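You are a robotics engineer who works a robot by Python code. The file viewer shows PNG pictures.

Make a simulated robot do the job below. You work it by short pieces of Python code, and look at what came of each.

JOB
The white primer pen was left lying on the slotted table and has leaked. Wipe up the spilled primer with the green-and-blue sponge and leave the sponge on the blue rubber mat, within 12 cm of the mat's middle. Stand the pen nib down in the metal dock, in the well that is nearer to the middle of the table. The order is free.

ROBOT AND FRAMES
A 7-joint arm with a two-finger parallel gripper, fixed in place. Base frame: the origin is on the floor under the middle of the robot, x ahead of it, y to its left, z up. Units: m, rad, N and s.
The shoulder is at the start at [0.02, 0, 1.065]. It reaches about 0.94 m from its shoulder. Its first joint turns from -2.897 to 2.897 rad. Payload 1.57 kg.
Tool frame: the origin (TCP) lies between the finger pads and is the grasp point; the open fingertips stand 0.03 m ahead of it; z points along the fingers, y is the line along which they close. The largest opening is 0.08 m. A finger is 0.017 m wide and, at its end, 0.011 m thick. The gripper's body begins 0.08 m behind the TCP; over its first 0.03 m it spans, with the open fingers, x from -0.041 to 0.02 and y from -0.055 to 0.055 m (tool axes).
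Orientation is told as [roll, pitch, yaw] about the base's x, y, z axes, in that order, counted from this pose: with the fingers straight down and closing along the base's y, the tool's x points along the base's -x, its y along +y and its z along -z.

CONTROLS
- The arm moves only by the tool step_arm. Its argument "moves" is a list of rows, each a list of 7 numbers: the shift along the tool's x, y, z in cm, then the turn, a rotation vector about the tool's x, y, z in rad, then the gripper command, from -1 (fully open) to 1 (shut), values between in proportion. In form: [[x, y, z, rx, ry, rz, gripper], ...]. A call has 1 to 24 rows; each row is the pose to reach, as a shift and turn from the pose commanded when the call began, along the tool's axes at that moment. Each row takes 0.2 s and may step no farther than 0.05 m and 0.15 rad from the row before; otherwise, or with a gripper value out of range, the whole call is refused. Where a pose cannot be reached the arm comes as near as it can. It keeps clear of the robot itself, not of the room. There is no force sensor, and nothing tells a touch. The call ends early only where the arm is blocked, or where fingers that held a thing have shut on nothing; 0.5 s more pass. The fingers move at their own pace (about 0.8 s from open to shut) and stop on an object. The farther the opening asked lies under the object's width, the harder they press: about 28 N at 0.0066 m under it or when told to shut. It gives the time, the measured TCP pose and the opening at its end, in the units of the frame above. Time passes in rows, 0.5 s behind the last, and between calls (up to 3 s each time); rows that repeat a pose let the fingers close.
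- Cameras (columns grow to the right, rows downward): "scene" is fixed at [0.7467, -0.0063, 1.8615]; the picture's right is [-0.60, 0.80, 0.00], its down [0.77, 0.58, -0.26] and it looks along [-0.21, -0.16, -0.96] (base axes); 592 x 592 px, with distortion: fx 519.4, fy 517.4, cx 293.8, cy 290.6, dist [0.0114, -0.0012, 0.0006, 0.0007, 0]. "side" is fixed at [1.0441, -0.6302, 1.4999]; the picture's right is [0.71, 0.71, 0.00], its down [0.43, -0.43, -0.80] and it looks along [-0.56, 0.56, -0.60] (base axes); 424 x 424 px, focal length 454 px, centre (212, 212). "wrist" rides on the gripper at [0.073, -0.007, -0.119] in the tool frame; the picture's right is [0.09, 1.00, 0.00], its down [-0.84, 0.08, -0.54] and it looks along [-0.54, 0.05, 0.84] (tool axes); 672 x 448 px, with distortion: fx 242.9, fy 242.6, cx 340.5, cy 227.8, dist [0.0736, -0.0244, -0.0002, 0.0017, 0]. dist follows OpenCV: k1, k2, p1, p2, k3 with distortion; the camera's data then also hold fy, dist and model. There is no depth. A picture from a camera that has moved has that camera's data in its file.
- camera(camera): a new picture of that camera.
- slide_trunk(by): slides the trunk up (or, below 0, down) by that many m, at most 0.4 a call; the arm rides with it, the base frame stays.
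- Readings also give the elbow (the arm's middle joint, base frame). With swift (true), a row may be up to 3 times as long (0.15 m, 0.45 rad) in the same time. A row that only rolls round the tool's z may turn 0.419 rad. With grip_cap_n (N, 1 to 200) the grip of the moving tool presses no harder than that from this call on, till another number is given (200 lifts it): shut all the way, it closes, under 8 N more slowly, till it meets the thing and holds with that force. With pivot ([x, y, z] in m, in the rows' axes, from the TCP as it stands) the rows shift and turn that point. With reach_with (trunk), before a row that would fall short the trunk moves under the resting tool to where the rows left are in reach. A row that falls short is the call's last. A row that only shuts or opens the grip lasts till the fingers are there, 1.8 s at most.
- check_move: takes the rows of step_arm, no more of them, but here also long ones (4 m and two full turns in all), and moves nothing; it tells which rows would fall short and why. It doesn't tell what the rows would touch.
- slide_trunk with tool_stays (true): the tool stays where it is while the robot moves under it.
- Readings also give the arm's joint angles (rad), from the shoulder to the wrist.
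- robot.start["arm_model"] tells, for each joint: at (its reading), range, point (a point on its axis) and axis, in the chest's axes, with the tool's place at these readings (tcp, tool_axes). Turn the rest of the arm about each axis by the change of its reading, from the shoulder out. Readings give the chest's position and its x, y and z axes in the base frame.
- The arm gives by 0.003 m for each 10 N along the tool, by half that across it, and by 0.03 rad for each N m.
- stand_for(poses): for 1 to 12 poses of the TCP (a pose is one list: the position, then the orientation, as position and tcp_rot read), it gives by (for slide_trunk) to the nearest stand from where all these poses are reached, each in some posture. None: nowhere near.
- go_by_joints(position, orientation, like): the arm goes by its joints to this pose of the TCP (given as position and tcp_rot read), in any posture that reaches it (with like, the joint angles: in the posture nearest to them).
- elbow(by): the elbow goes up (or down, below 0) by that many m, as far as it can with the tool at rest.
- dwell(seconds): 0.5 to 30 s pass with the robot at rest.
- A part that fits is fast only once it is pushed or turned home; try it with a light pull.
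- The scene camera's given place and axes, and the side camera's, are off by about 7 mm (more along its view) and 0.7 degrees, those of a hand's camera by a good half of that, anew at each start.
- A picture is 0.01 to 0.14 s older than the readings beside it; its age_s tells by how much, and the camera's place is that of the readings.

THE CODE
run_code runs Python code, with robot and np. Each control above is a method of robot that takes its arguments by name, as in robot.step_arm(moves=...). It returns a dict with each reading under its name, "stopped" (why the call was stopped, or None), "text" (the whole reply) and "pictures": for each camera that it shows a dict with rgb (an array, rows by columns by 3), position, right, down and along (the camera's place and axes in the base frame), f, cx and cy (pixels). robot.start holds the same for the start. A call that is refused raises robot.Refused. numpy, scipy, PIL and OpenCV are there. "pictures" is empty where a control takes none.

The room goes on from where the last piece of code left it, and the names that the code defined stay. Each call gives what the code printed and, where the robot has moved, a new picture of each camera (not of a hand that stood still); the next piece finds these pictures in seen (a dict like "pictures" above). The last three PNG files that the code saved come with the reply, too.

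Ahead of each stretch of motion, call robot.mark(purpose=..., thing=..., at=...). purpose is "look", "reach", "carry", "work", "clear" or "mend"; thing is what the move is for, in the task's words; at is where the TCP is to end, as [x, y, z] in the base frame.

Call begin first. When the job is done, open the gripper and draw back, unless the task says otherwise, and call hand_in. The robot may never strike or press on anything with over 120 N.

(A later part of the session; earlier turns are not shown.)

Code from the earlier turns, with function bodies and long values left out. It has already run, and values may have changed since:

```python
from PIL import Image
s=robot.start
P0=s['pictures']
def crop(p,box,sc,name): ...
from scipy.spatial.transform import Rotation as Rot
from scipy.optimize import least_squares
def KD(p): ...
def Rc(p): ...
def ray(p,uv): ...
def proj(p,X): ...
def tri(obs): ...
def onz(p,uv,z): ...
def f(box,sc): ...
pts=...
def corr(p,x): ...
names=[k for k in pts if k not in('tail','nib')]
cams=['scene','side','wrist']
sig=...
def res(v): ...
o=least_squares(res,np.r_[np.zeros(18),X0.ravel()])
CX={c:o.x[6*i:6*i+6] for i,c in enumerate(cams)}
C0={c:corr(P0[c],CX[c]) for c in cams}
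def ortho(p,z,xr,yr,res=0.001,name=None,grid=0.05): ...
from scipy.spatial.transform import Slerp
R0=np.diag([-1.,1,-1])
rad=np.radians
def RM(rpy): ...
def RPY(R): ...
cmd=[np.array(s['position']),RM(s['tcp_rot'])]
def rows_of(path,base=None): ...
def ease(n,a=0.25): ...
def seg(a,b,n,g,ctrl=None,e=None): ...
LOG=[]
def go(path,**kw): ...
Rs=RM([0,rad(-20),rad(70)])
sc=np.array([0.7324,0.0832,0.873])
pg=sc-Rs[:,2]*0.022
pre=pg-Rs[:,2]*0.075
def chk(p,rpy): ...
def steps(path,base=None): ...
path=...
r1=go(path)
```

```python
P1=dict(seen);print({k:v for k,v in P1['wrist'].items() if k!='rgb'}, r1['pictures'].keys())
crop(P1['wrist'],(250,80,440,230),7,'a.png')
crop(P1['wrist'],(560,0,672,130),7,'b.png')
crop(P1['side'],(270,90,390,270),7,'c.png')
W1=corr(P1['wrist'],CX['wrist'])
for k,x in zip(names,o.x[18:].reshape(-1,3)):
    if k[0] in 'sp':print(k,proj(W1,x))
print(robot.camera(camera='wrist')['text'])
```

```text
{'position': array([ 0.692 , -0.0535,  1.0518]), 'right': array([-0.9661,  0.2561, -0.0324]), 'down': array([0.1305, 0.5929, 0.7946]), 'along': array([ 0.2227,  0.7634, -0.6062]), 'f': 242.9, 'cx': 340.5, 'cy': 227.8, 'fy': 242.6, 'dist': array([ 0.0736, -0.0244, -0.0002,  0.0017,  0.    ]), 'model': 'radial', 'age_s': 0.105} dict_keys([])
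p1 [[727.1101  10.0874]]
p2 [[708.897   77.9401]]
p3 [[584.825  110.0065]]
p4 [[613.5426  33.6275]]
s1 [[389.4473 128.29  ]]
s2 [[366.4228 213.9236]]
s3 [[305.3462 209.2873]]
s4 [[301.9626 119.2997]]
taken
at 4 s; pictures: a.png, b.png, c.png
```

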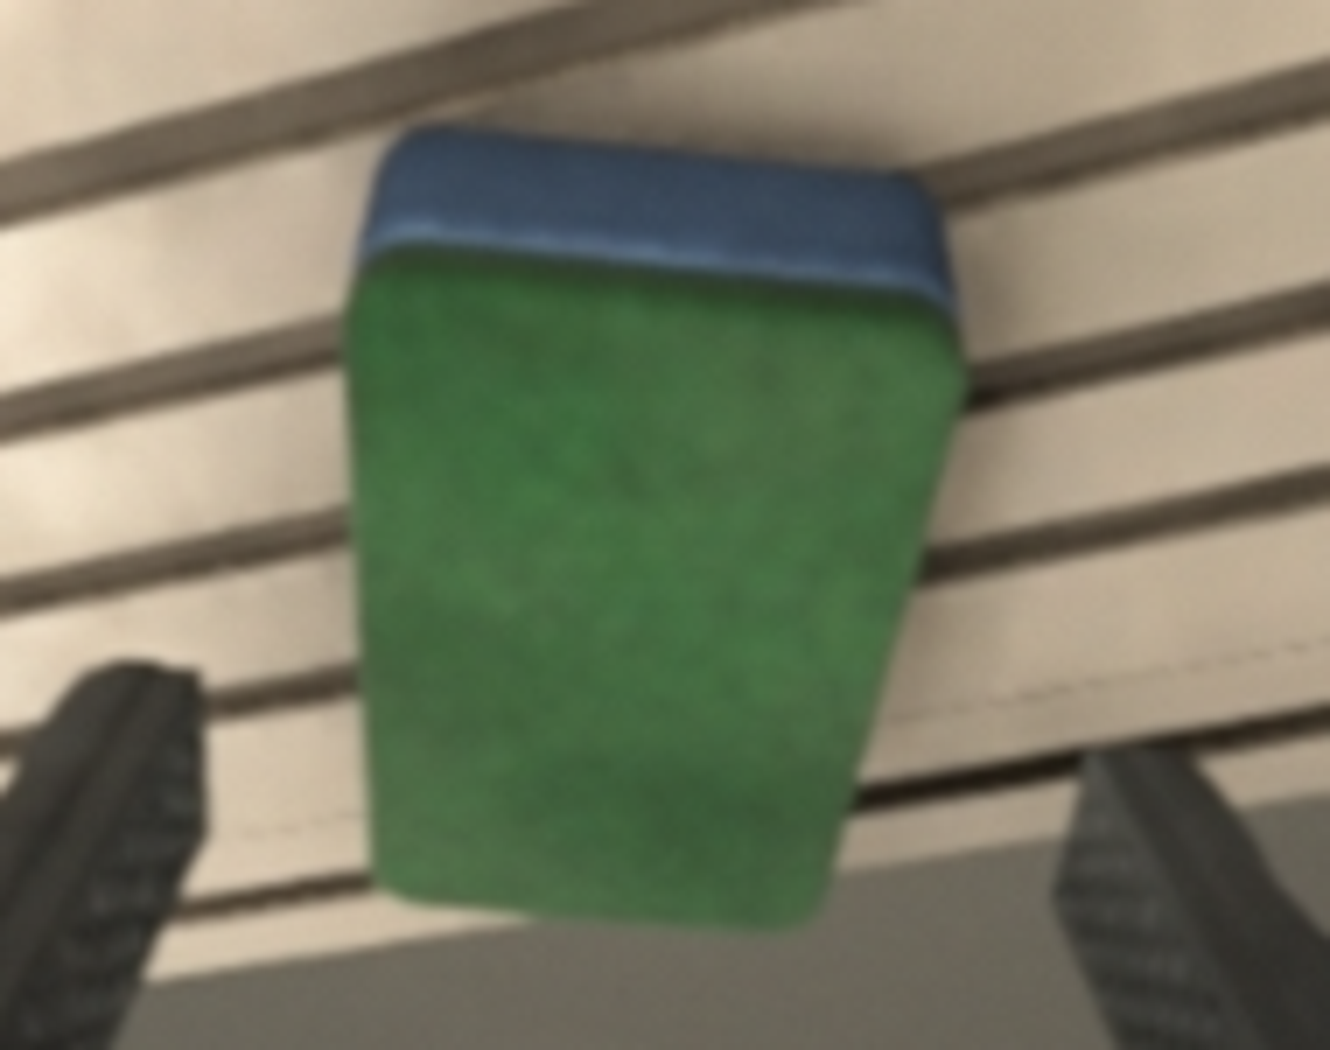

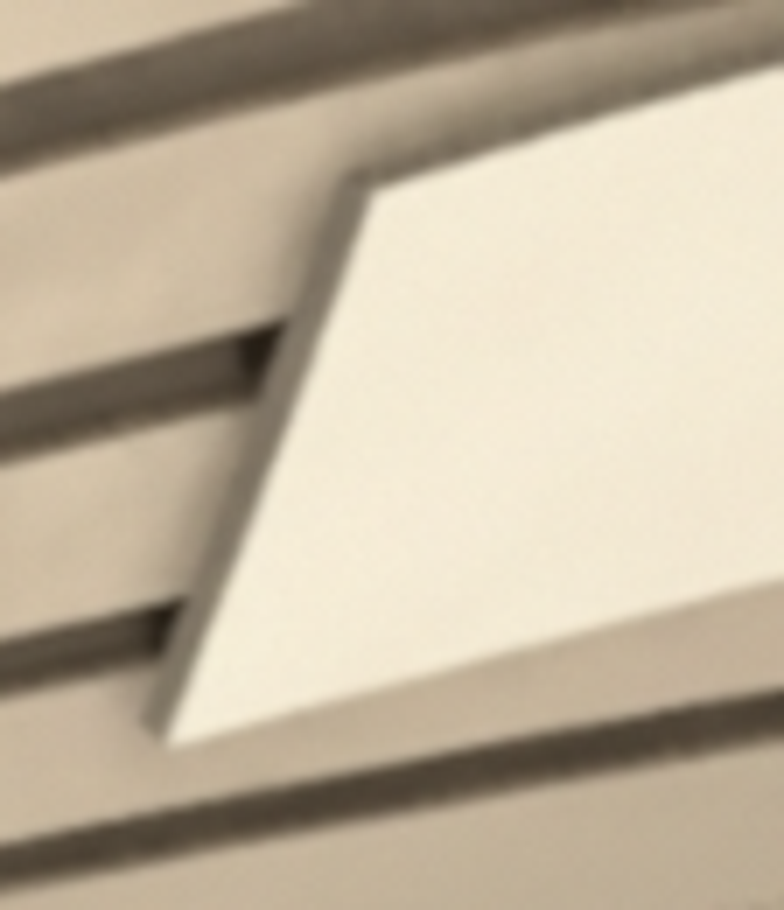

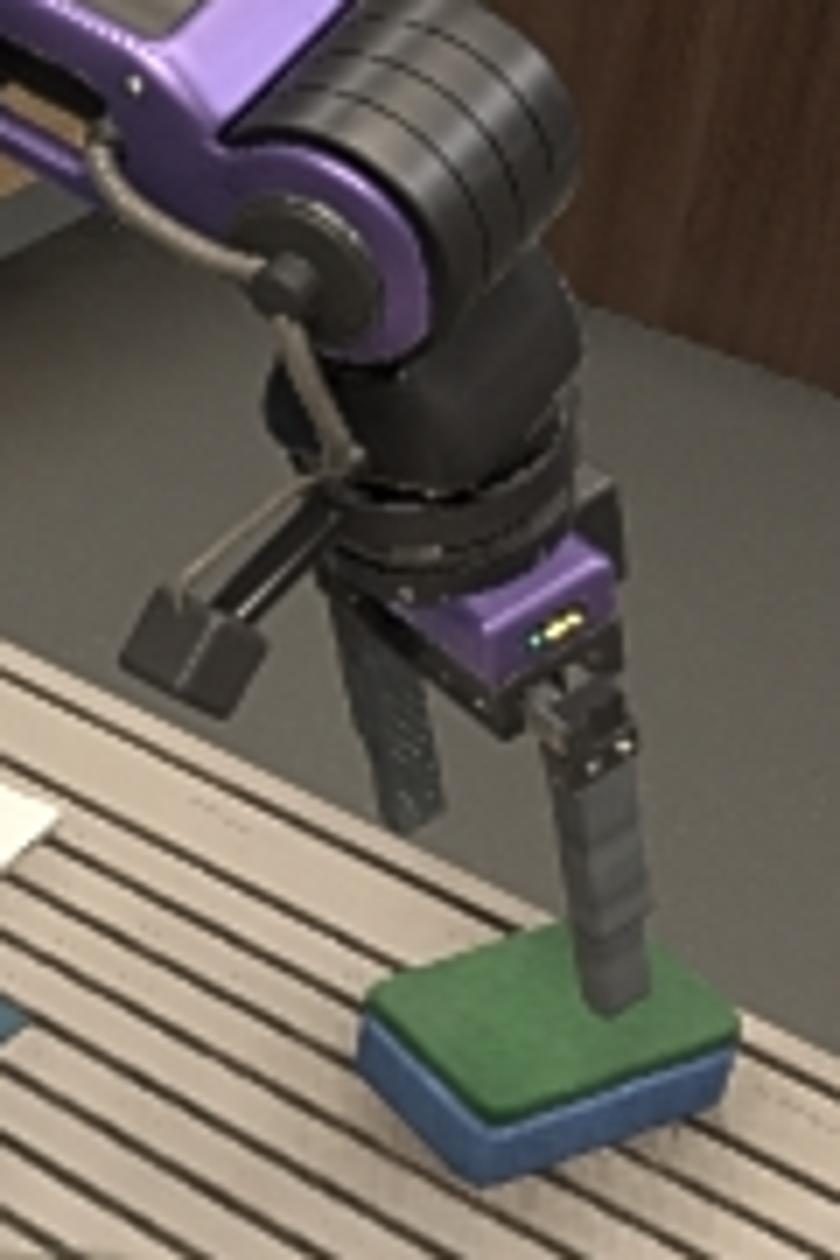

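```python
from scipy.ndimage import map_coordinates
V={'scene':P0['scene'],'side':P0['side'],'wrist':P0['wrist'],'w1':P1['wrist']}
kind=lambda v: v if v in('scene','side') else 'wrist'
fa=f((250,80),7);fb=f((560,0),7);fc=f((270,90),7)
pts['p4']['w1']=fb(372,194);pts['p3']['w1']=fb(163,750)
pts['s1']['w1']=fa(974,335);pts['s2']['w1']=fa(820,940);pts['s3']['w1']=fa(373,900);pts['s4']['w1']=fa(346,272)
T1=(np.array(r1['position']),RM(r1['tcp_rot']))
for sy in(-1,1):
    print('tip',proj(W1,T1[0]+T1[1]@[.0085,sy*.04,.03]),proj(P1['wrist'],T1[0]+T1[1]@[.0085,sy*.04,.03]),(proj(C0['side'],T1[0]+T1[1]@[0,sy*.0455,.03])+.5-[270,90])*7)
print(fa(203,668)-.5,fa(1085,750)-.5)
ZT=.858;Y0=0.001
def slots(p,z,y0,xr=(.37,1.1),dx=.02,yaw=0):
    im=np.asarray(p['rgb']).astype(float);g=im.mean(2);H,Wd=g.shape;out=[]
    t=np.linspace(-.0125,.0125,101)
    for k in range(-24,5):
        for x in np.arange(*xr,dx):
            y=y0+.025*k+yaw*(x-.6)
            X=np.c_[np.full(101,x),y+t,np.full(101,z)]
            c=(X-p['position'])@Rc(p)
            if c[:,2].min()<.02 or (np.hypot(c[:,0],c[:,1])/c[:,2]).max()>1.55: continue
            uv=proj(p,X)
            if uv.min()<2 or uv[:,0].max()>Wd-3 or uv[:,1].max()>H-3: continue
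            e=proj(p,X[50]+[.002,0,0])[0]-uv[50];e/=np.linalg.norm(e);d=uv[-1]-uv[0]
            if abs(e[0]*d[1]-e[1]*d[0])<6: continue
            pr=map_coordinates(g,uv.T[::-1],order=1);rb=map_coordinates(im[...,0]-im[...,2],uv.T[::-1],order=1)
            i=pr.argmin();l=np.median(pr[:15]);r=np.median(pr[-15:])
            if rb.min()<2 or not 28<i<72 or min(l,r)<110 or max(l,r)>245 or abs(l-r)>12 or min(l,r)-pr[i]<35: continue
            h=((l+r)/2+pr[i])/2;b=np.where(pr<h)[0]
            if len(b)!=b[-1]-b[0]+1 or len(b)>42 or b[0]<5 or b[-1]>95: continue
            a0=b[0]-(h-pr[b[0]])/(pr[b[0]-1]-pr[b[0]]);a1=b[-1]+(h-pr[b[-1]])/(pr[b[-1]+1]-pr[b[-1]])
            m=(a0+a1)/2;u=proj(p,[x,y-.0125+m*.00025,z])[0]
            out.append([k,*u,abs(e[0]*d[1]-e[1]*d[0])/.025])
    return np.array(out)
def nrm(p,uv):
    K,D=KD(p);uv=np.asarray(uv,float).reshape(-1,2);n=(uv-K[:2,2])/[K[0,0],K[1,1]];x=n.copy()
    for _ in range(40):
        r2=(x**2).sum(1);k=1+D[0]*r2+D[1]*r2**2
        tg=np.c_[2*D[2]*x[:,0]*x[:,1]+D[3]*(r2+2*x[:,0]**2),D[2]*(r2+2*x[:,1]**2)+2*D[3]*x[:,0]*x[:,1]]
        x=(n-tg)/k[:,None]
    return np.c_[x,np.ones(len(x))]
SL={v:slots(corr(V[v],CX[kind(v)]),ZT,Y0) for v in V};print({v:len(a) for v,a in SL.items()})
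KN=[] # known 3D points: (view, X, uv, sigma px)
def BA(verbose=True):
    global CX,CV,XP,ZT,Y0,YAW
    names=[k for k in pts if k not in('tail','nib') and len(pts[k])>1];wv=[v for v in V if kind(v)=='wrist']
    X0=np.array([tri([(corr(V[c],CX[kind(c)]),uv-.5) for c,uv in pts[k].items()])[0] for k in names])
    N={v:nrm(V[v],SL[v][:,1:3]) for v in SL if len(SL[v])};n0=22+6*len(wv)
    def cv(v):
        C={c:corr(V[c],v[6*i:6*i+6]) for i,c in enumerate(cams[:2])}
        for j,c in enumerate(wv): C[c]=corr(V[c],v[12:18]+v[22+6*j:28+6*j])
        return C
    def res(v):
        C=cv(v);X=v[n0:].reshape(-1,3);z,y0,yaw,pit=v[18:22];r=[]
        for i,c in enumerate(cams): r.append(v[6*i:6*i+6]/sig[c])
        r.append((v[22:n0].reshape(-1,6)/np.r_[[.0004]*3,[.0012]*3]).ravel());r.append([(pit-.025)/3e-5])
        for k,x in zip(names,X):
            for c,uv in pts[k].items(): r.append((proj(C[c],x)[0]-(uv-.5))/(0.5 if k[0] in 'mpwd' else 1.5))
            if k[0]=='m': r.append([(x[2]-z-.002)/.001,(x[2]-X[0,2])/1e-4])
        for c in N:
            d=N[c]@Rc(C[c]).T;Q=C[c]['position']+d*((z-C[c]['position'][2])/d[:,2])[:,None]
            r.append((Q[:,1]-y0-pit*SL[c][:,0]-yaw*(Q[:,0]-.6))*SL[c][:,3]/.6)
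        Wm=corr(P1['wrist'],v[12:18])
        for sy,uv in((-1,fa(203,668)),(1,fa(1085,750))):
            r.append((proj(Wm,T1[0]+T1[1]@[.008,sy*.04,.03])[0]-(uv-.5))/np.array([1.,2.5]))
        for c,x,uv,sg in KN: r.append((proj(C[c],x)[0]-(uv-.5))/sg)
        return np.concatenate(r)
    o=least_squares(res,np.r_[np.concatenate([CX[c] for c in cams]),ZT,Y0,0,.025,np.zeros(6*len(wv)),X0.ravel()],loss='soft_l1',f_scale=1.5,x_scale=1e-3)
    v=o.x;CX={c:v[6*i:6*i+6] for i,c in enumerate(cams)};CV=cv(v);XP=dict(zip(names,v[n0:].reshape(-1,3)));ZT,Y0,YAW=v[18:21]
    sd=np.sqrt(np.diag(np.linalg.inv(o.jac.T@o.jac)))
    print('cost',o.cost,len(o.fun));print(v[:18].reshape(3,6));print('table',v[18:22]*1000,sd[18:22]*1000);print(v[22:n0].reshape(-1,6))
    if verbose:
        for i,k in enumerate(names): print(k,XP[k],sd[n0+3*i:n0+3*i+3],{c:np.round(proj(CV[c],XP[k])[0]-uv+.5,1).tolist() for c,uv in pts[k].items()})
BA()
```

```text
tip [[277.8309 182.9717]] [[280.2752 183.9674]] [[632.4919 992.0782]]
tip [[399.1977 193.4357]] [[401.058 194.257]] [[428.8561 814.5339]]
[278.5    174.9286] [404.5    186.6429]
{'scene': 516, 'side': 342, 'wrist': 213, 'w1': 104}
cost 34.11690864198461 1314
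[[-0.0023  0.0017  0.0036 -0.0081 -0.0075 -0.0019]
 [ 0.0025  0.0003  0.008  -0.0042  0.0031  0.003 ]
 [-0.0011  0.0047  0.0037 -0.0016  0.0061  0.0022]]
table [859.7075   2.7179   0.5811  25.0116] [1.6029 0.6327 2.479  0.0289]
[[ 0.0001  0.0001  0.0001 -0.0005  0.0014 -0.0017]
 [ 0.0001 -0.0001 -0.0002  0.0005 -0.0004  0.0027]]
m1 [ 0.3714 -0.2993  0.8619] [0.0016 0.0011 0.0016] {'scene': [-0.0, 0.2], 'side': [-0.2, 0.3], 'wrist': [0.1, -0.2]}
m2 [ 0.372  -0.0013  0.8619] [0.0011 0.001  0.0017] {'scene': [-0.2, -0.1], 'side': [-0.1, 0.1], 'wrist': [0.2, -0.0]}
m3 [ 0.6104 -0.0016  0.8619] [0.0012 0.001  0.0017] {'scene': [-0.1, 0.1], 'side': [-0.1, -0.1]}
m4 [ 0.6098 -0.3     0.8619] [0.0016 0.001  0.0017] {'scene': [-0.2, -0.4], 'side': [-0.2, -0.3], 'wrist': [0.3, 0.3]}
p1 [0.4884 0.0316 0.8647] [0.0011 0.0009 0.0021] {'scene': [-0.2, -0.1], 'side': [0.2, -0.1], 'wrist': [0.1, -0.1]}
p2 [0.483  0.0799 0.8656] [0.001  0.0009 0.0021] {'scene': [0.1, 0.3], 'side': [-0.3, -0.0], 'wrist': [-0.1, 0.0]}
p3 [0.5525 0.0874 0.8654] [0.0009 0.0008 0.0018] {'scene': [-0.0, 0.2], 'side': [0.4, 0.1], 'wrist': [0.2, 0.1], 'w1': [0.1, -0.1]}
p4 [0.5577 0.038  0.8649] [0.0009 0.0007 0.0018] {'scene': [-0.1, -0.4], 'side': [0.1, 0.2], 'wrist': [-0.1, -0.1], 'w1': [-0.0, 0.1]}
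s1 [0.6899 0.0522 0.8893] [0.0011 0.0018 0.0032] {'scene': [0.5, 0.3], 'side': [0.3, -0.8], 'wrist': [-0.2, -0.1], 'w1': [-0.2, -0.4]}
s2 [0.721  0.139  0.8914] [0.0014 0.0023 0.003 ] {'scene': [1.0, -0.8], 'side': [-0.6, 0.3], 'wrist': [0.6, 1.5], 'w1': [-0.5, -0.3]}
s3 [0.7809 0.1171 0.8909] [0.0015 0.002  0.0028] {'scene': [-0.5, 0.0], 'side': [0.2, 0.1], 'wrist': [0.1, 0.3], 'w1': [0.4, 0.0]}
s4 [0.7489 0.0299 0.8905] [0.0014 0.0016 0.0031] {'scene': [0.2, 0.7], 'side': [0.4, -0.6], 'wrist': [-0.3, 0.1], 'w1': [0.1, -0.4]}
tc [0.3267 0.1583 0.8606] [0.0019 0.002  0.0051] {'scene': [0.3, -0.8], 'side': [0.0, 0.4], 'wrist': [0.2, 0.4]}
w1 [ 0.7081 -0.3571  0.9426] [0.0017 0.0011 0.002 ] {'scene': [0.0, -0.1], 'side': [0.1, 0.0]}
w2 [ 0.7682 -0.3573  0.9426] [0.0017 0.0012 0.002 ] {'scene': [0.0, -0.0], 'side': [0.0, 0.0]}
at 4 s; pictures: none, as the robot has not moved
```

```python
pg=np.array([0.7300,0.0765,0.8982])
path=seg(cmd,(pg,Rs),5,-1)+[(pg,Rs,1)]
r2=go(path,grip_cap_n=22)
```

```text
t: 7.0
position: [0.7326, 0.0761, 0.8993]
tcp_rot: [-0.004, -0.347, 1.222]
gripper_width: 0.0264
joint angles: [0.122, 1.152, 0.363, 0.761, -0.005, 1.126, -1.213]
elbow: [0.3611, -0.0291, 1.1832]
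joints allow a turn about the tool's z of: [4.538, -1.92]
trunk travel left (down, up): [-0.08, 0.035]
chest position: [-0.0003, -0.0004, 1.066]
chest axes: [[1.0, 0.0, 0.0002], [0.0, 1.0, 0.0], [-0.0002, 0.0, 1.0]]
err mm [ 2.6 -0.4  1.1] rot [-0.0032 -0.0028 -0.0011]
at 7 s; pictures: scene, wrist, side
```

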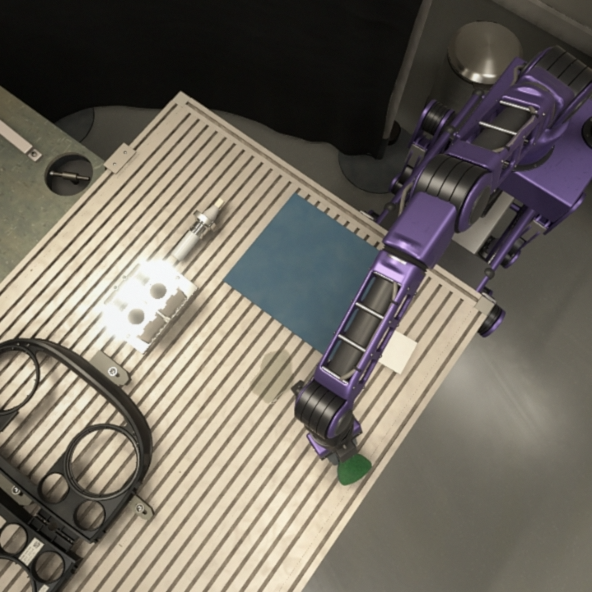

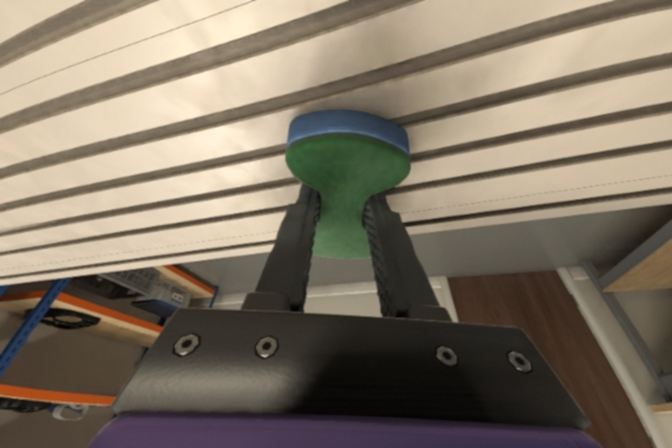

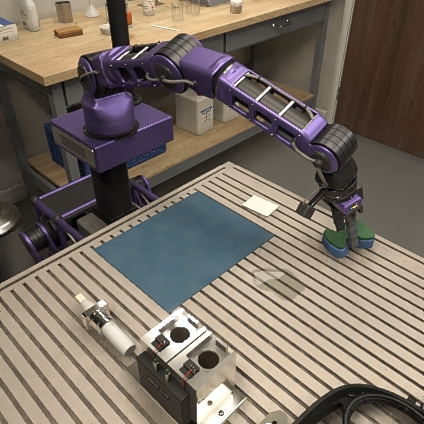

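```python
P2=dict(seen);V['w2']=P2['wrist']
Rw=RM([0,rad(-20),0]);G=0.1;zw=0.8952
a=np.array([0.705,-0.025,zw])
n=12;e=ease(n)
pp=seg(cmd,(a,Rw),n,G,ctrl=[cmd[0]+[-.005,0,.045],a+[0,.005,.05]])
er=np.clip((e-.03)/.92,0,1);pr=seg(cmd,(a,Rw),n,G,e=er)
path=[(p[0],q[1],G) for p,q in zip(pp,pr)];print(steps(path))
robot.mark(purpose='carry',thing='green-and-blue sponge',at=a.tolist())
r3=go(path)
```

```text
(np.float64(0.01683125451376723), 0.14755198990290233)
t: 10.2
position: [0.707, -0.0232, 0.8961]
tcp_rot: [-0.002, -0.354, 0.0]
gripper_width: 0.0377
joint angles: [0.002, 0.867, -0.063, 1.292, 0.096, 0.632, -0.101]
elbow: [0.32, -0.003, 1.2734]
joints allow a turn about the tool's z of: [3.665, -3.491]
trunk travel left (down, up): [-0.08, 0.035]
chest position: [-0.0005, -0.0004, 1.066]
chest axes: [[1.0, 0.0, 0.0003], [0.0, 1.0, 0.0], [-0.0003, 0.0, 1.0]]
err mm [2.  1.8 0.9] rot [-0.0019 -0.0049 -0.0007]
at 10 s; pictures: scene, wrist, side
```

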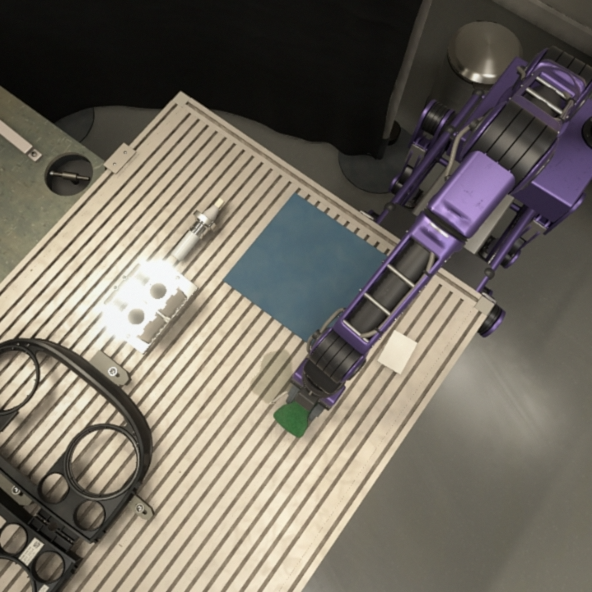

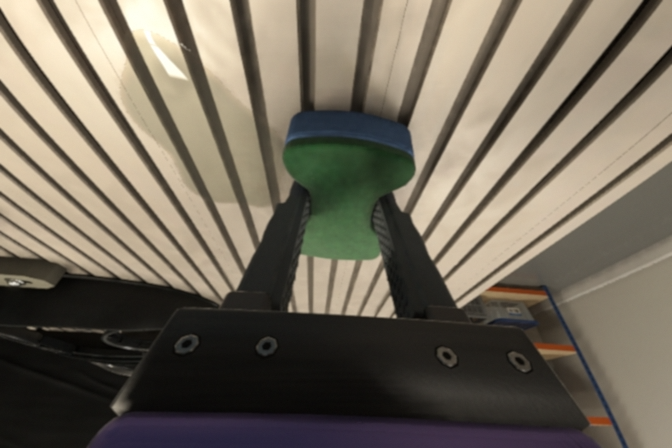

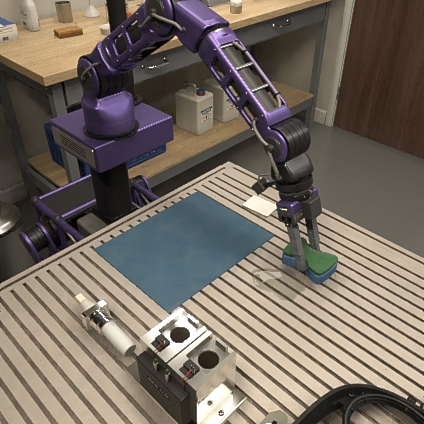

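```python
P3=dict(seen);V['w3']=P3['wrist']
from scipy.interpolate import splprep,splev
def poly(P,n,R,g,a=.1,rnd=.015):
    P=np.array(P,float);Q=[P[0]]
    for i in range(1,len(P)-1):
        u=P[i-1]-P[i];v=P[i+1]-P[i];r=min(rnd,np.linalg.norm(u)/2,np.linalg.norm(v)/2)
        A=P[i]+u/np.linalg.norm(u)*r;B=P[i]+v/np.linalg.norm(v)*r
        Q+=[(1-t)**2*A+2*t*(1-t)*P[i]+t*t*B for t in np.linspace(0,1,9)]
    Q=np.array(Q+[P[-1]]);L=np.r_[0,np.cumsum(np.linalg.norm(np.diff(Q,axis=0),axis=1))]
    return [(np.array([np.interp(u*L[-1],L,Q[:,j]) for j in range(3)]),R,g) for u in ease(n,a)]
zw=0.8942
path=poly([cmd[0],[.705,-.04,zw],[.705,-.16,zw],[.663,-.16,zw],[.663,-.03,zw]],22,Rw,G);print(steps(path))
robot.mark(purpose='work',thing='spilled primer',at=path[-1][0].tolist())
r4=go(path)
```

```text
(np.float64(0.014917928936928337), 1.4045474661722432e-16)
t: 15.0
position: [0.6654, -0.0333, 0.896]
tcp_rot: [-0.005, -0.357, -0.001]
gripper_width: 0.0386
joint angles: [0.017, 0.761, -0.054, 1.499, 0.098, 0.529, -0.124]
elbow: [0.2941, -0.0054, 1.3001]
joints allow a turn about the tool's z of: [3.84, -3.665]
trunk travel left (down, up): [-0.08, 0.035]
chest position: [-0.0004, -0.0005, 1.066]
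chest axes: [[1.0, 0.0, 0.0002], [0.0, 1.0, 0.0001], [-0.0002, -0.0001, 1.0]]
err mm [ 2.4 -3.3  1.8] rot [-0.0047 -0.0079 -0.0027]
at 15 s; pictures: scene, wrist, side
```

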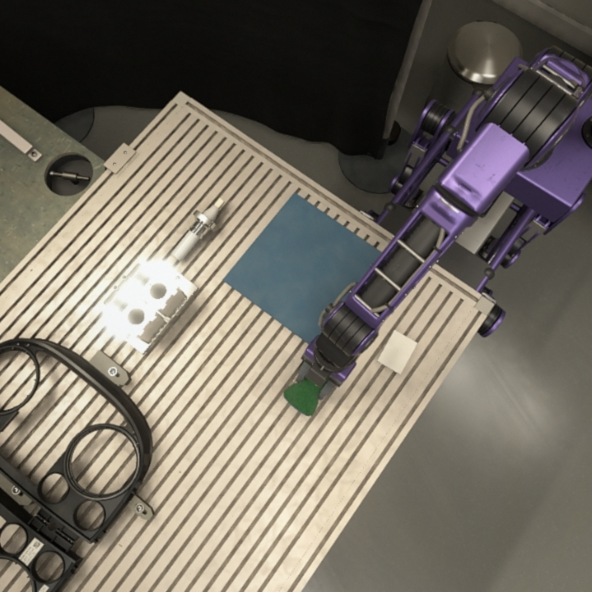

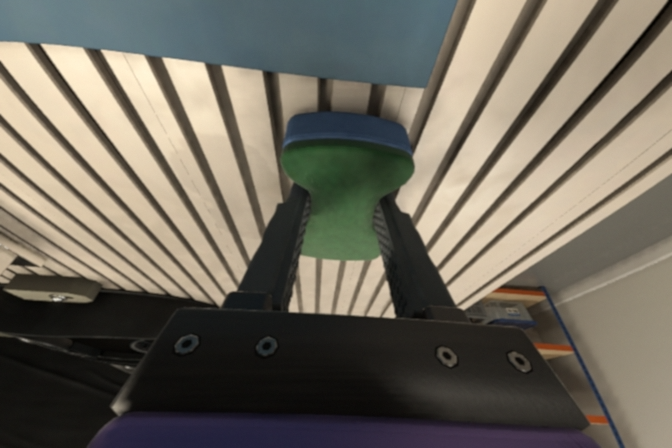

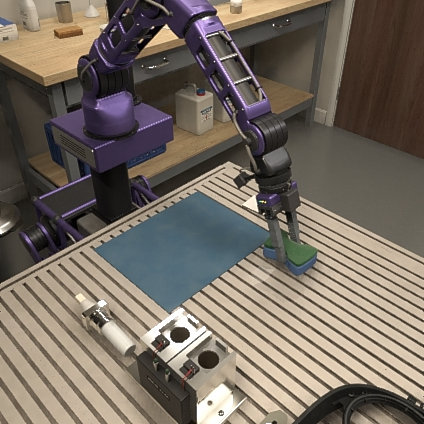

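```python
P4=dict(seen);V['w4']=P4['wrist']
def cc(P,c): return corr(P[c],CX[c])
def sheet(Ps,name):
    rows=[np.hstack([ortho(cc(P,c),.860,(.60,.80),(-.22,0.0),.0005,None,None) for c in('scene','side','wrist')]) for P in Ps]
    Image.fromarray(np.vstack(rows)).save(name)
sheet([P0,P3,P4],'a.png')
crop(P4['side'],(220,230,340,320),9,'b.png')
crop(P4['wrist'],(60,40,320,290),4,'c.png')
```

```text
at 15 s; pictures: a.png, b.png, c.png
```

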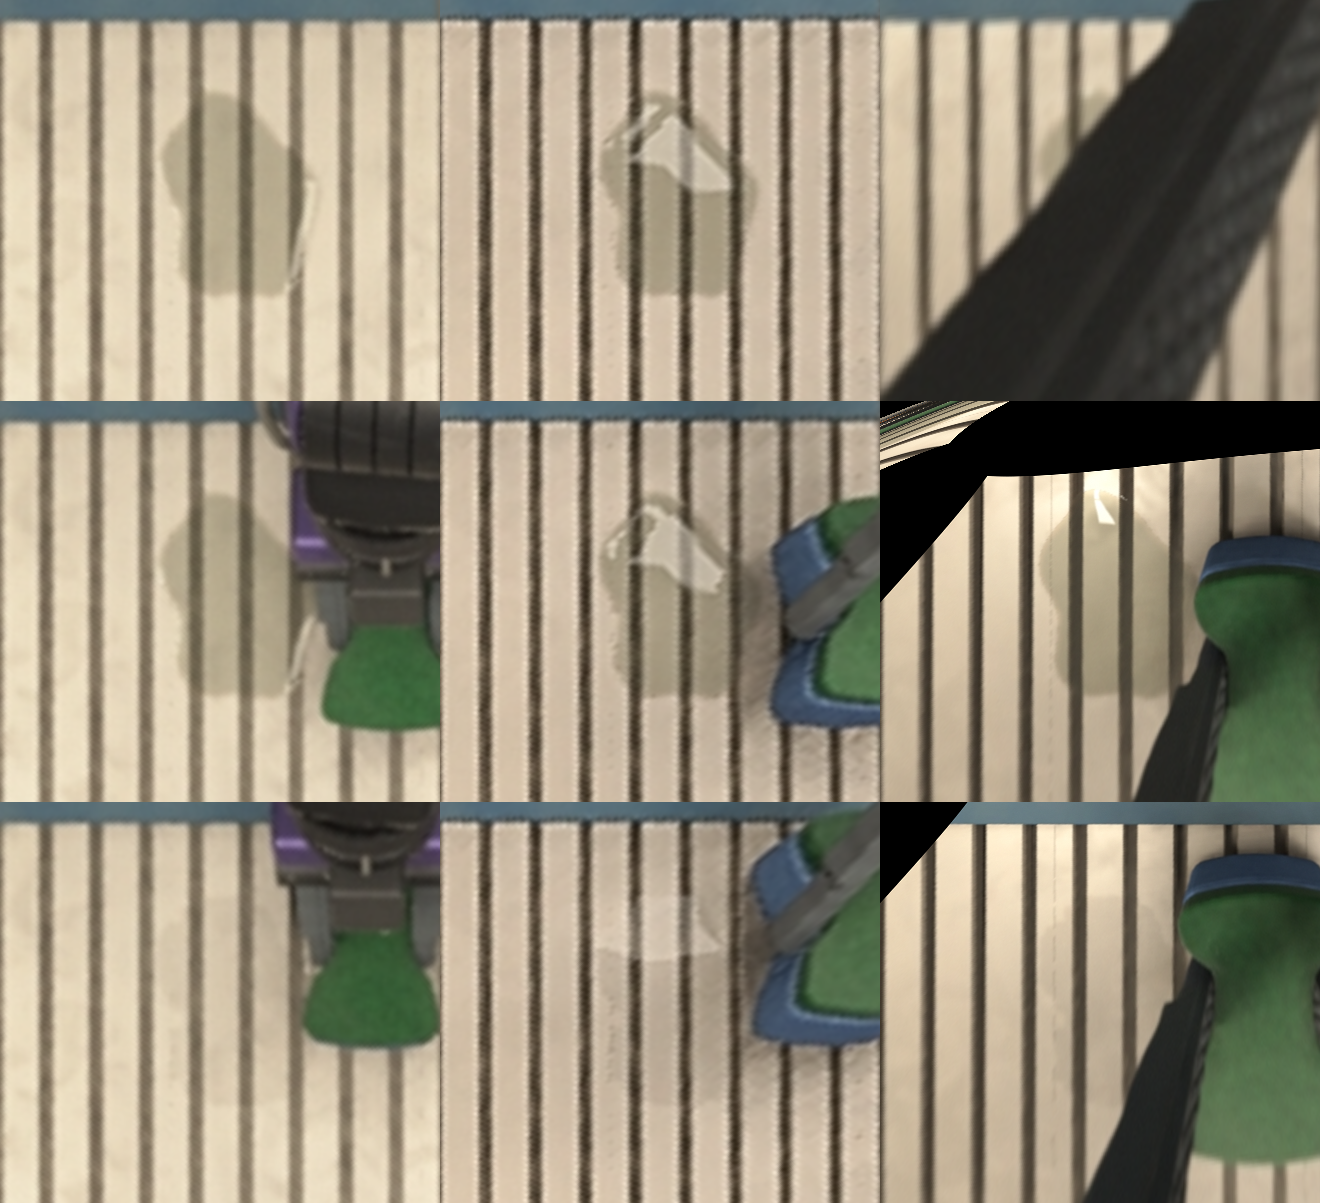

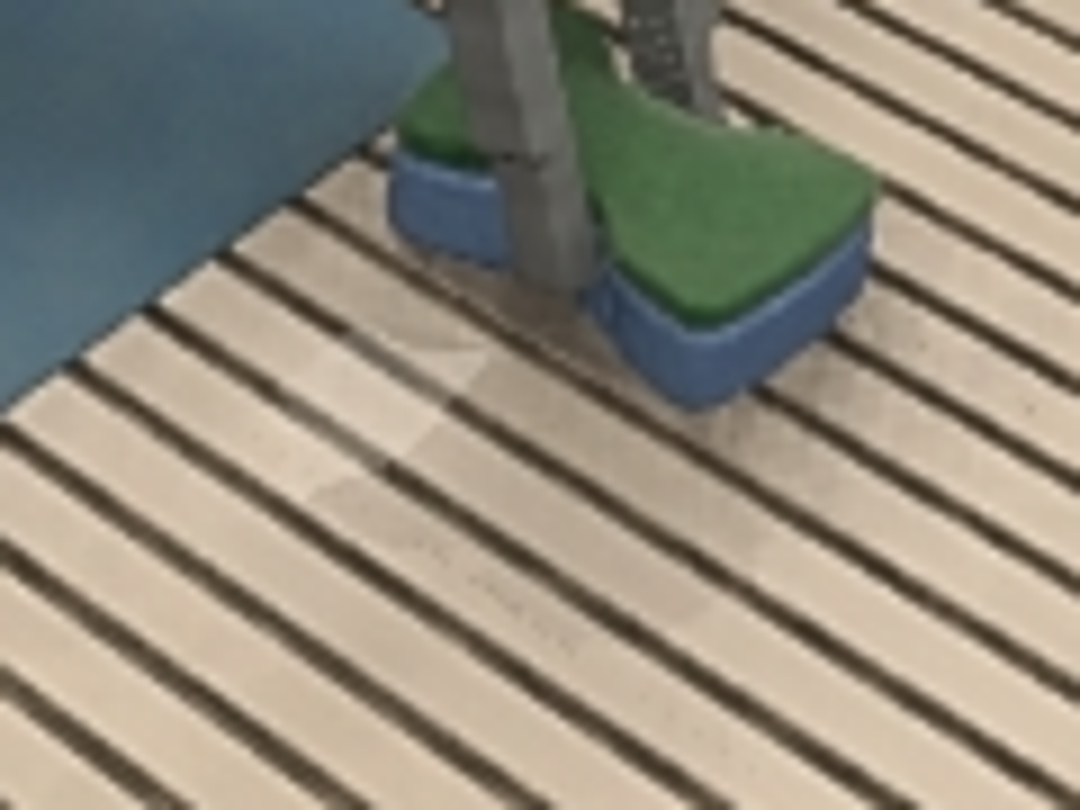

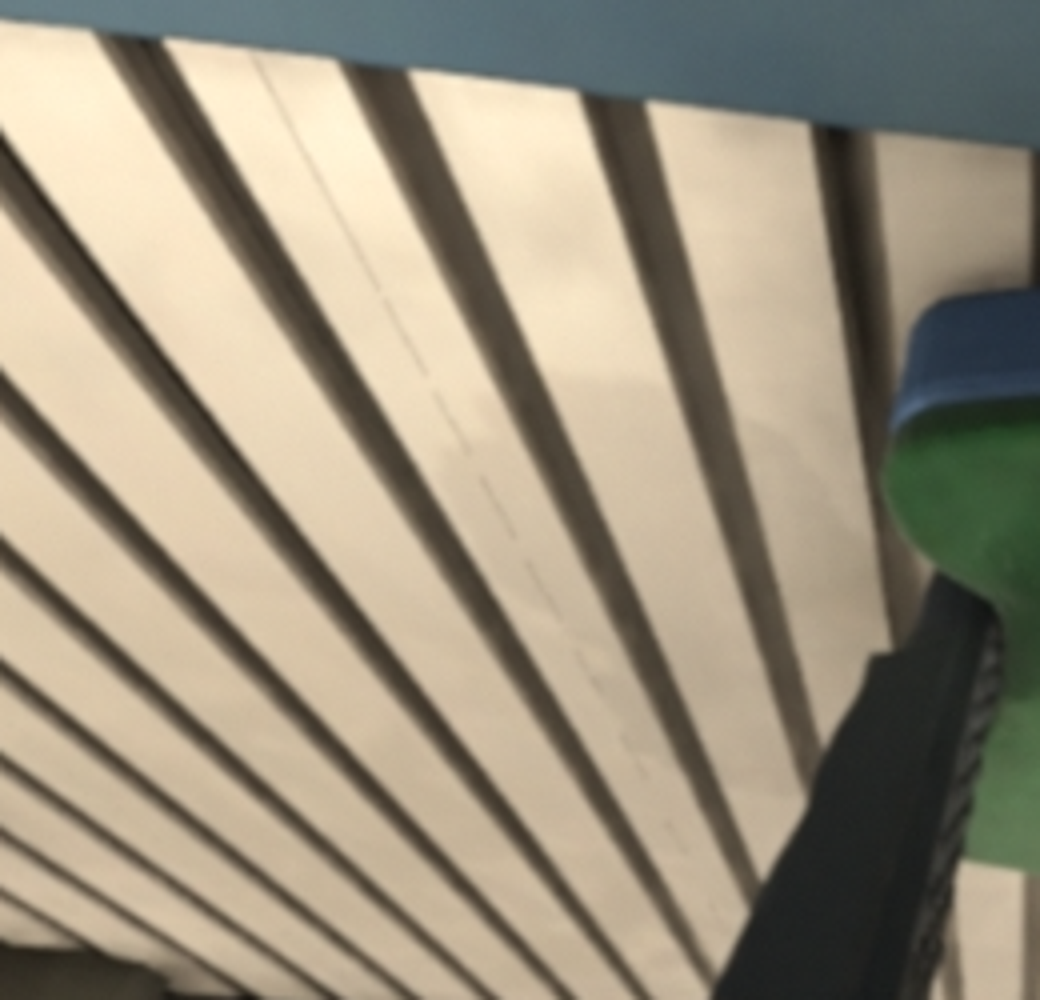

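```python
zw=0.8936
path=poly([cmd[0],[.668,-.05,zw],[.668,-.185,zw]],11,Rw,G,a=.15);print(steps(path))
robot.mark(purpose='work',thing='spilled primer',at=path[-1][0].tolist())
r5=go(path)
```

```text
(np.float64(0.016502025070504633), 0.0)
t: 17.4
position: [0.6679, -0.1838, 0.8975]
tcp_rot: [-0.001, -0.353, 0.001]
gripper_width: 0.0386
joint angles: [0.339, 0.841, 0.044, 1.342, 0.127, 0.625, -0.405]
elbow: [0.2966, -0.0956, 1.2761]
joints allow a turn about the tool's z of: [4.014, -3.316]
trunk travel left (down, up): [-0.08, 0.035]
chest position: [-0.0004, -0.0004, 1.066]
chest axes: [[1.0, 0.0, 0.0002], [0.0, 1.0, 0.0], [-0.0002, 0.0, 1.0]]
err mm [-0.1  1.2  3.9] rot [-0.0009 -0.0039  0.0007]
at 17 s; pictures: scene, wrist, side
```

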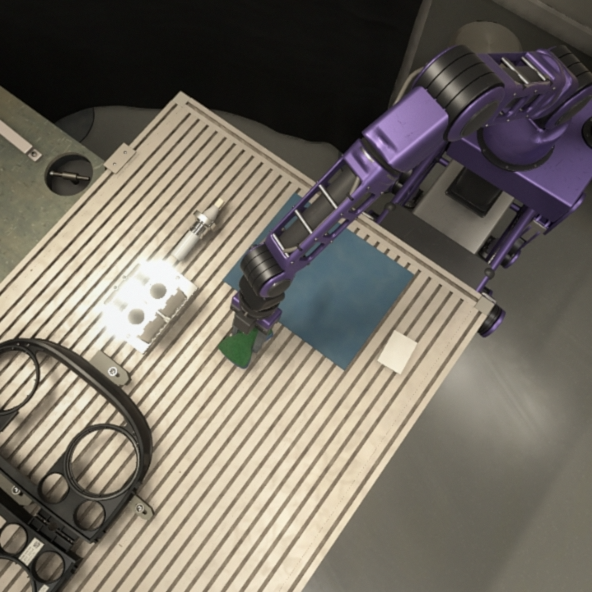

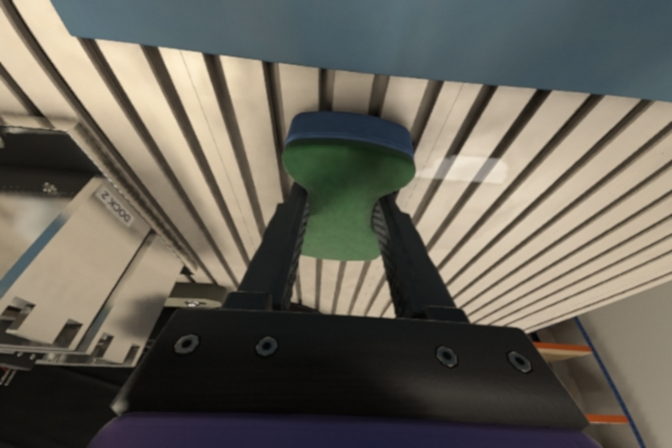

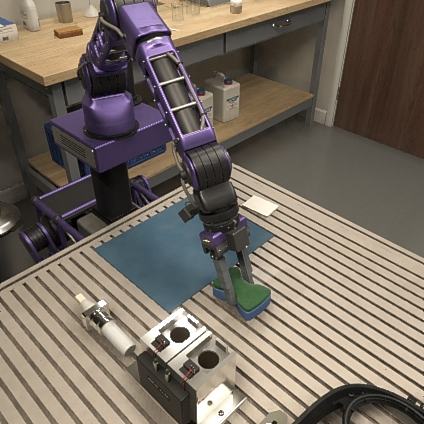

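```python
P5=dict(seen);V['w5']=P5['wrist']
sheet([P0,P4,P5],'a.png')
def st(im,lo,hi): return np.clip((im.astype(float)-lo)*255/(hi-lo),0,255).astype(np.uint8)
Image.fromarray(np.vstack([np.hstack([st(ortho(cc(P,c),.860,(.60,.80),(-.22,0.0),.00035,None,None),140,245) for c in('scene','wrist')]) for P in(P4,P5)])).save('b.png')
```

```text
at 17 s; pictures: a.png, b.png
```

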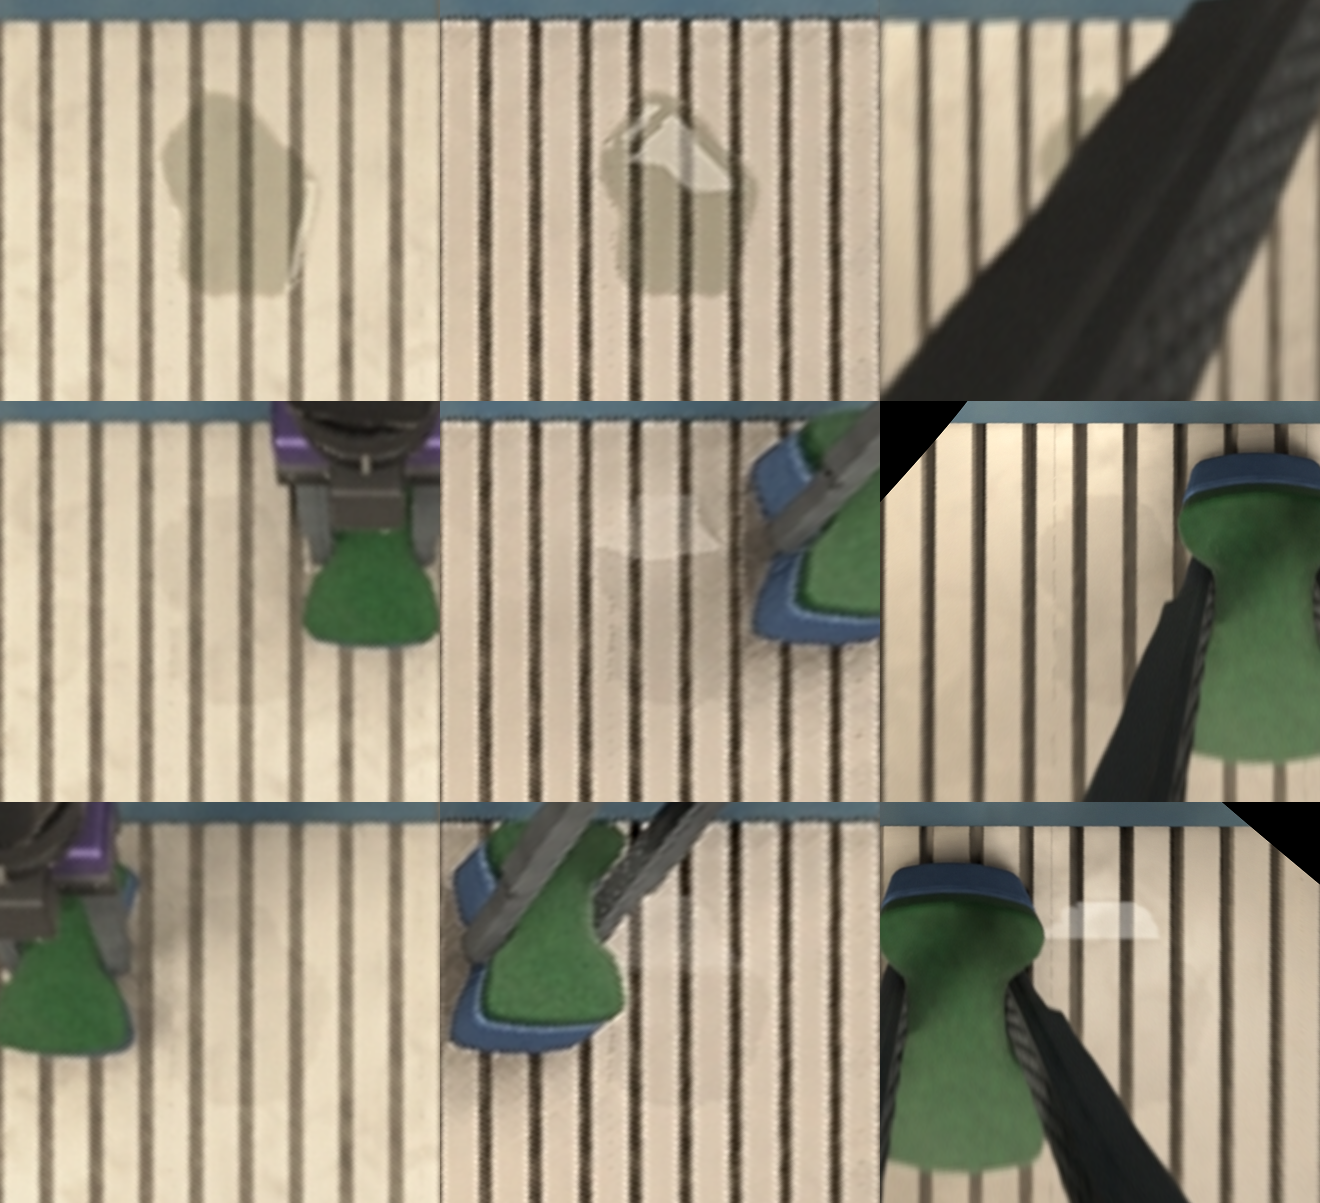

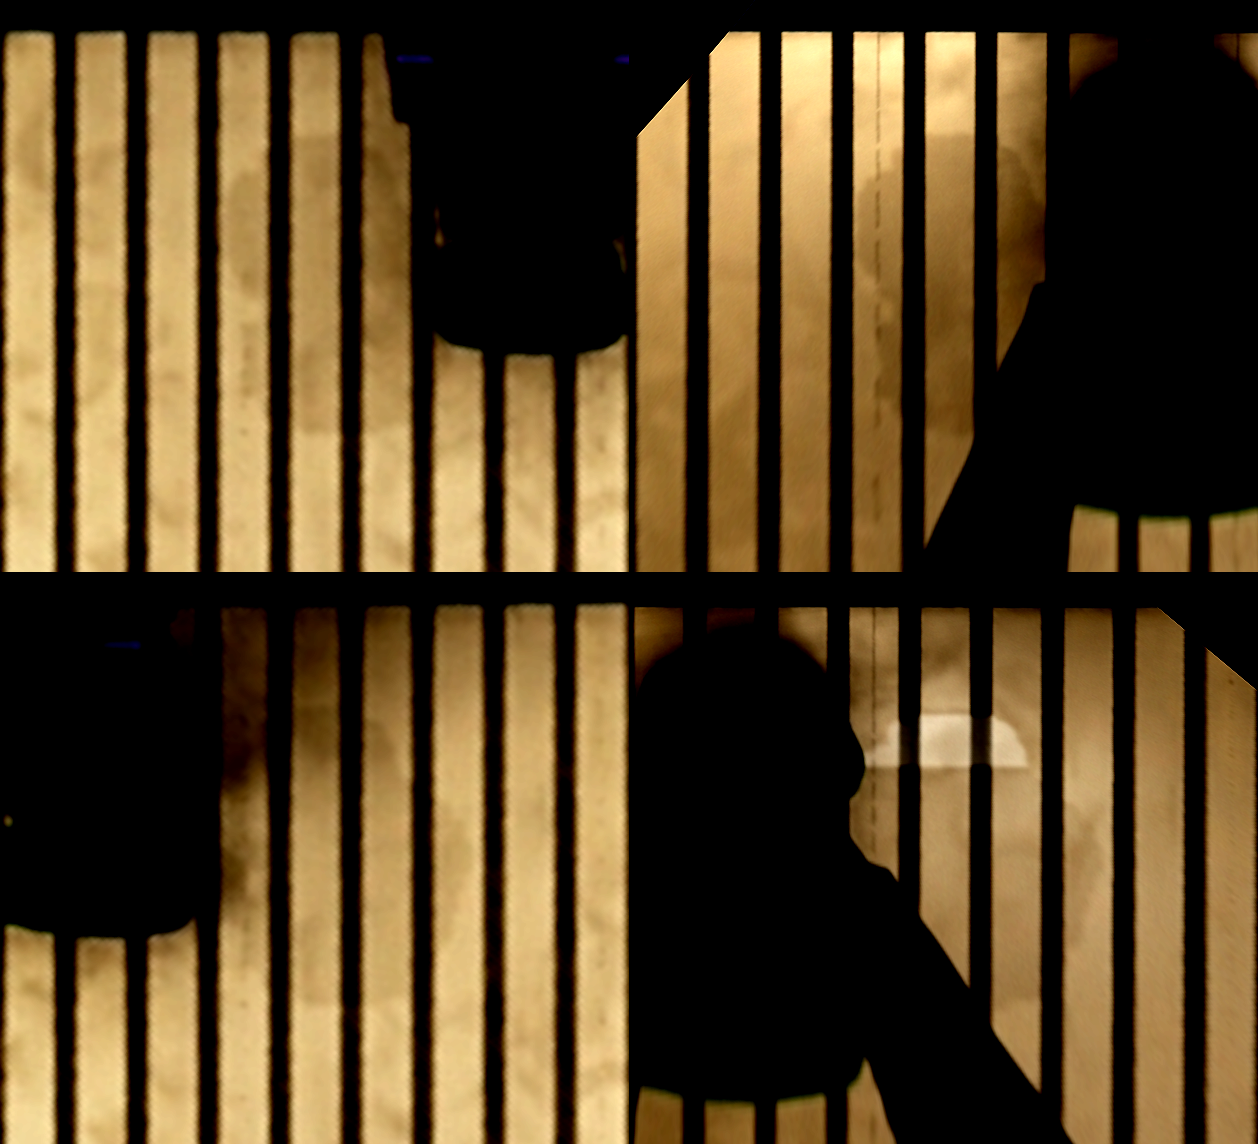

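```python
b=np.array([0.483,-0.150,0.8985])
path=seg(cmd,(b,Rw),10,G,ctrl=[cmd[0]+[-.01,0,.055],b+[.01,0,.055]]);print(steps(path))
robot.mark(purpose='carry',thing='green-and-blue sponge',at=b.tolist())
r6=go(path+[(b,Rw,-1)])
```

```text
(np.float64(0.03470854881548664), 1.1890154208903556e-17)
t: 20.3
position: [0.4854, -0.1488, 0.9008]
tcp_rot: [-0.006, -0.35, 0.0]
gripper_width: 0.0796
joint angles: [0.487, 0.438, 0.143, 2.093, 0.206, 0.293, -0.553]
elbow: [0.1877, -0.0796, 1.3757]
joints allow a turn about the tool's z of: [4.363, -3.665]
trunk travel left (down, up): [-0.08, 0.035]
chest position: [-0.0002, -0.0004, 1.066]
chest axes: [[1.0, 0.0, 0.0], [0.0, 1.0, 0.0], [0.0, 0.0, 1.0]]
err mm [2.4 1.2 2.3] rot [-0.0056 -0.0009 -0.0021]
at 20 s; pictures: scene, wrist, side
```

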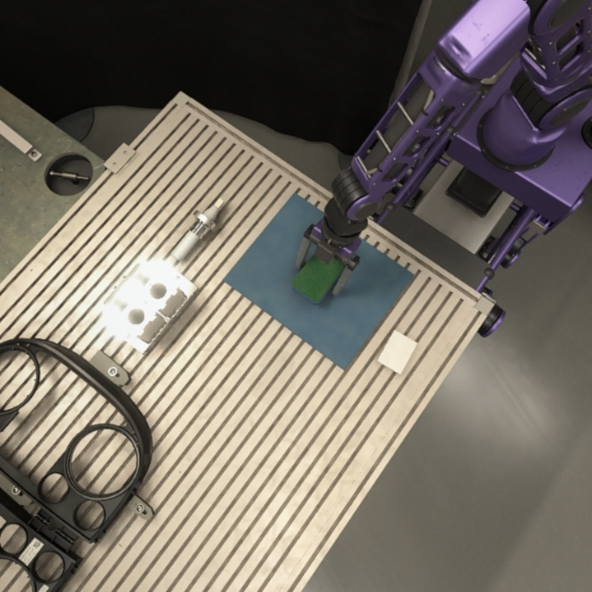

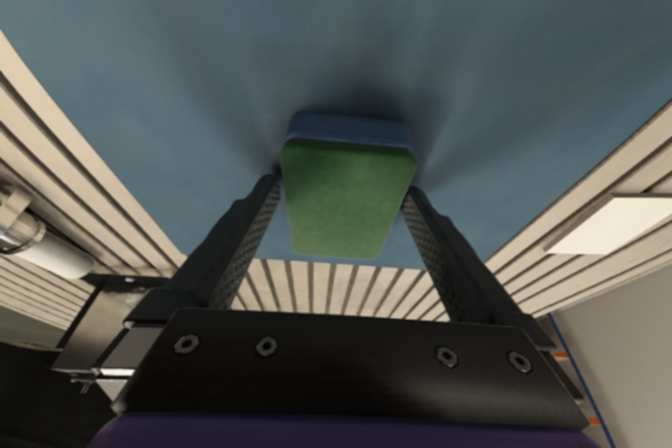

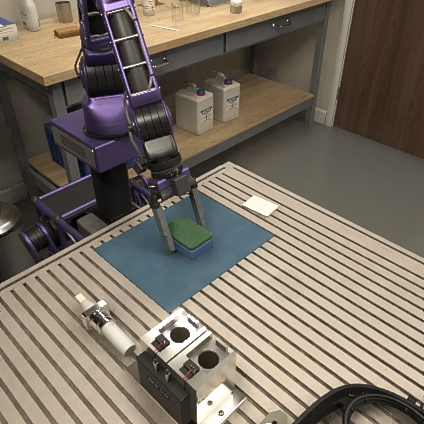

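```python
P6=dict(seen);V['w6']=P6['wrist']
side_avg=np.mean([np.asarray(P['side']['rgb']).astype(float) for P in(P0,P1,P2,P3,P4,P6)],0)
scene_avg=np.mean([np.asarray(P['scene']['rgb']).astype(float) for P in(P0,P1,P2,P3,P4,P6)],0)
crop(side_avg,(130,298,250,408),11,'a.png')
crop(side_avg,(66,284,146,368),14,'b.png')
crop(P6['wrist'],(0,160,210,410),5,'c.png')
```

```text
at 20 s; pictures: a.png, b.png, c.png
```

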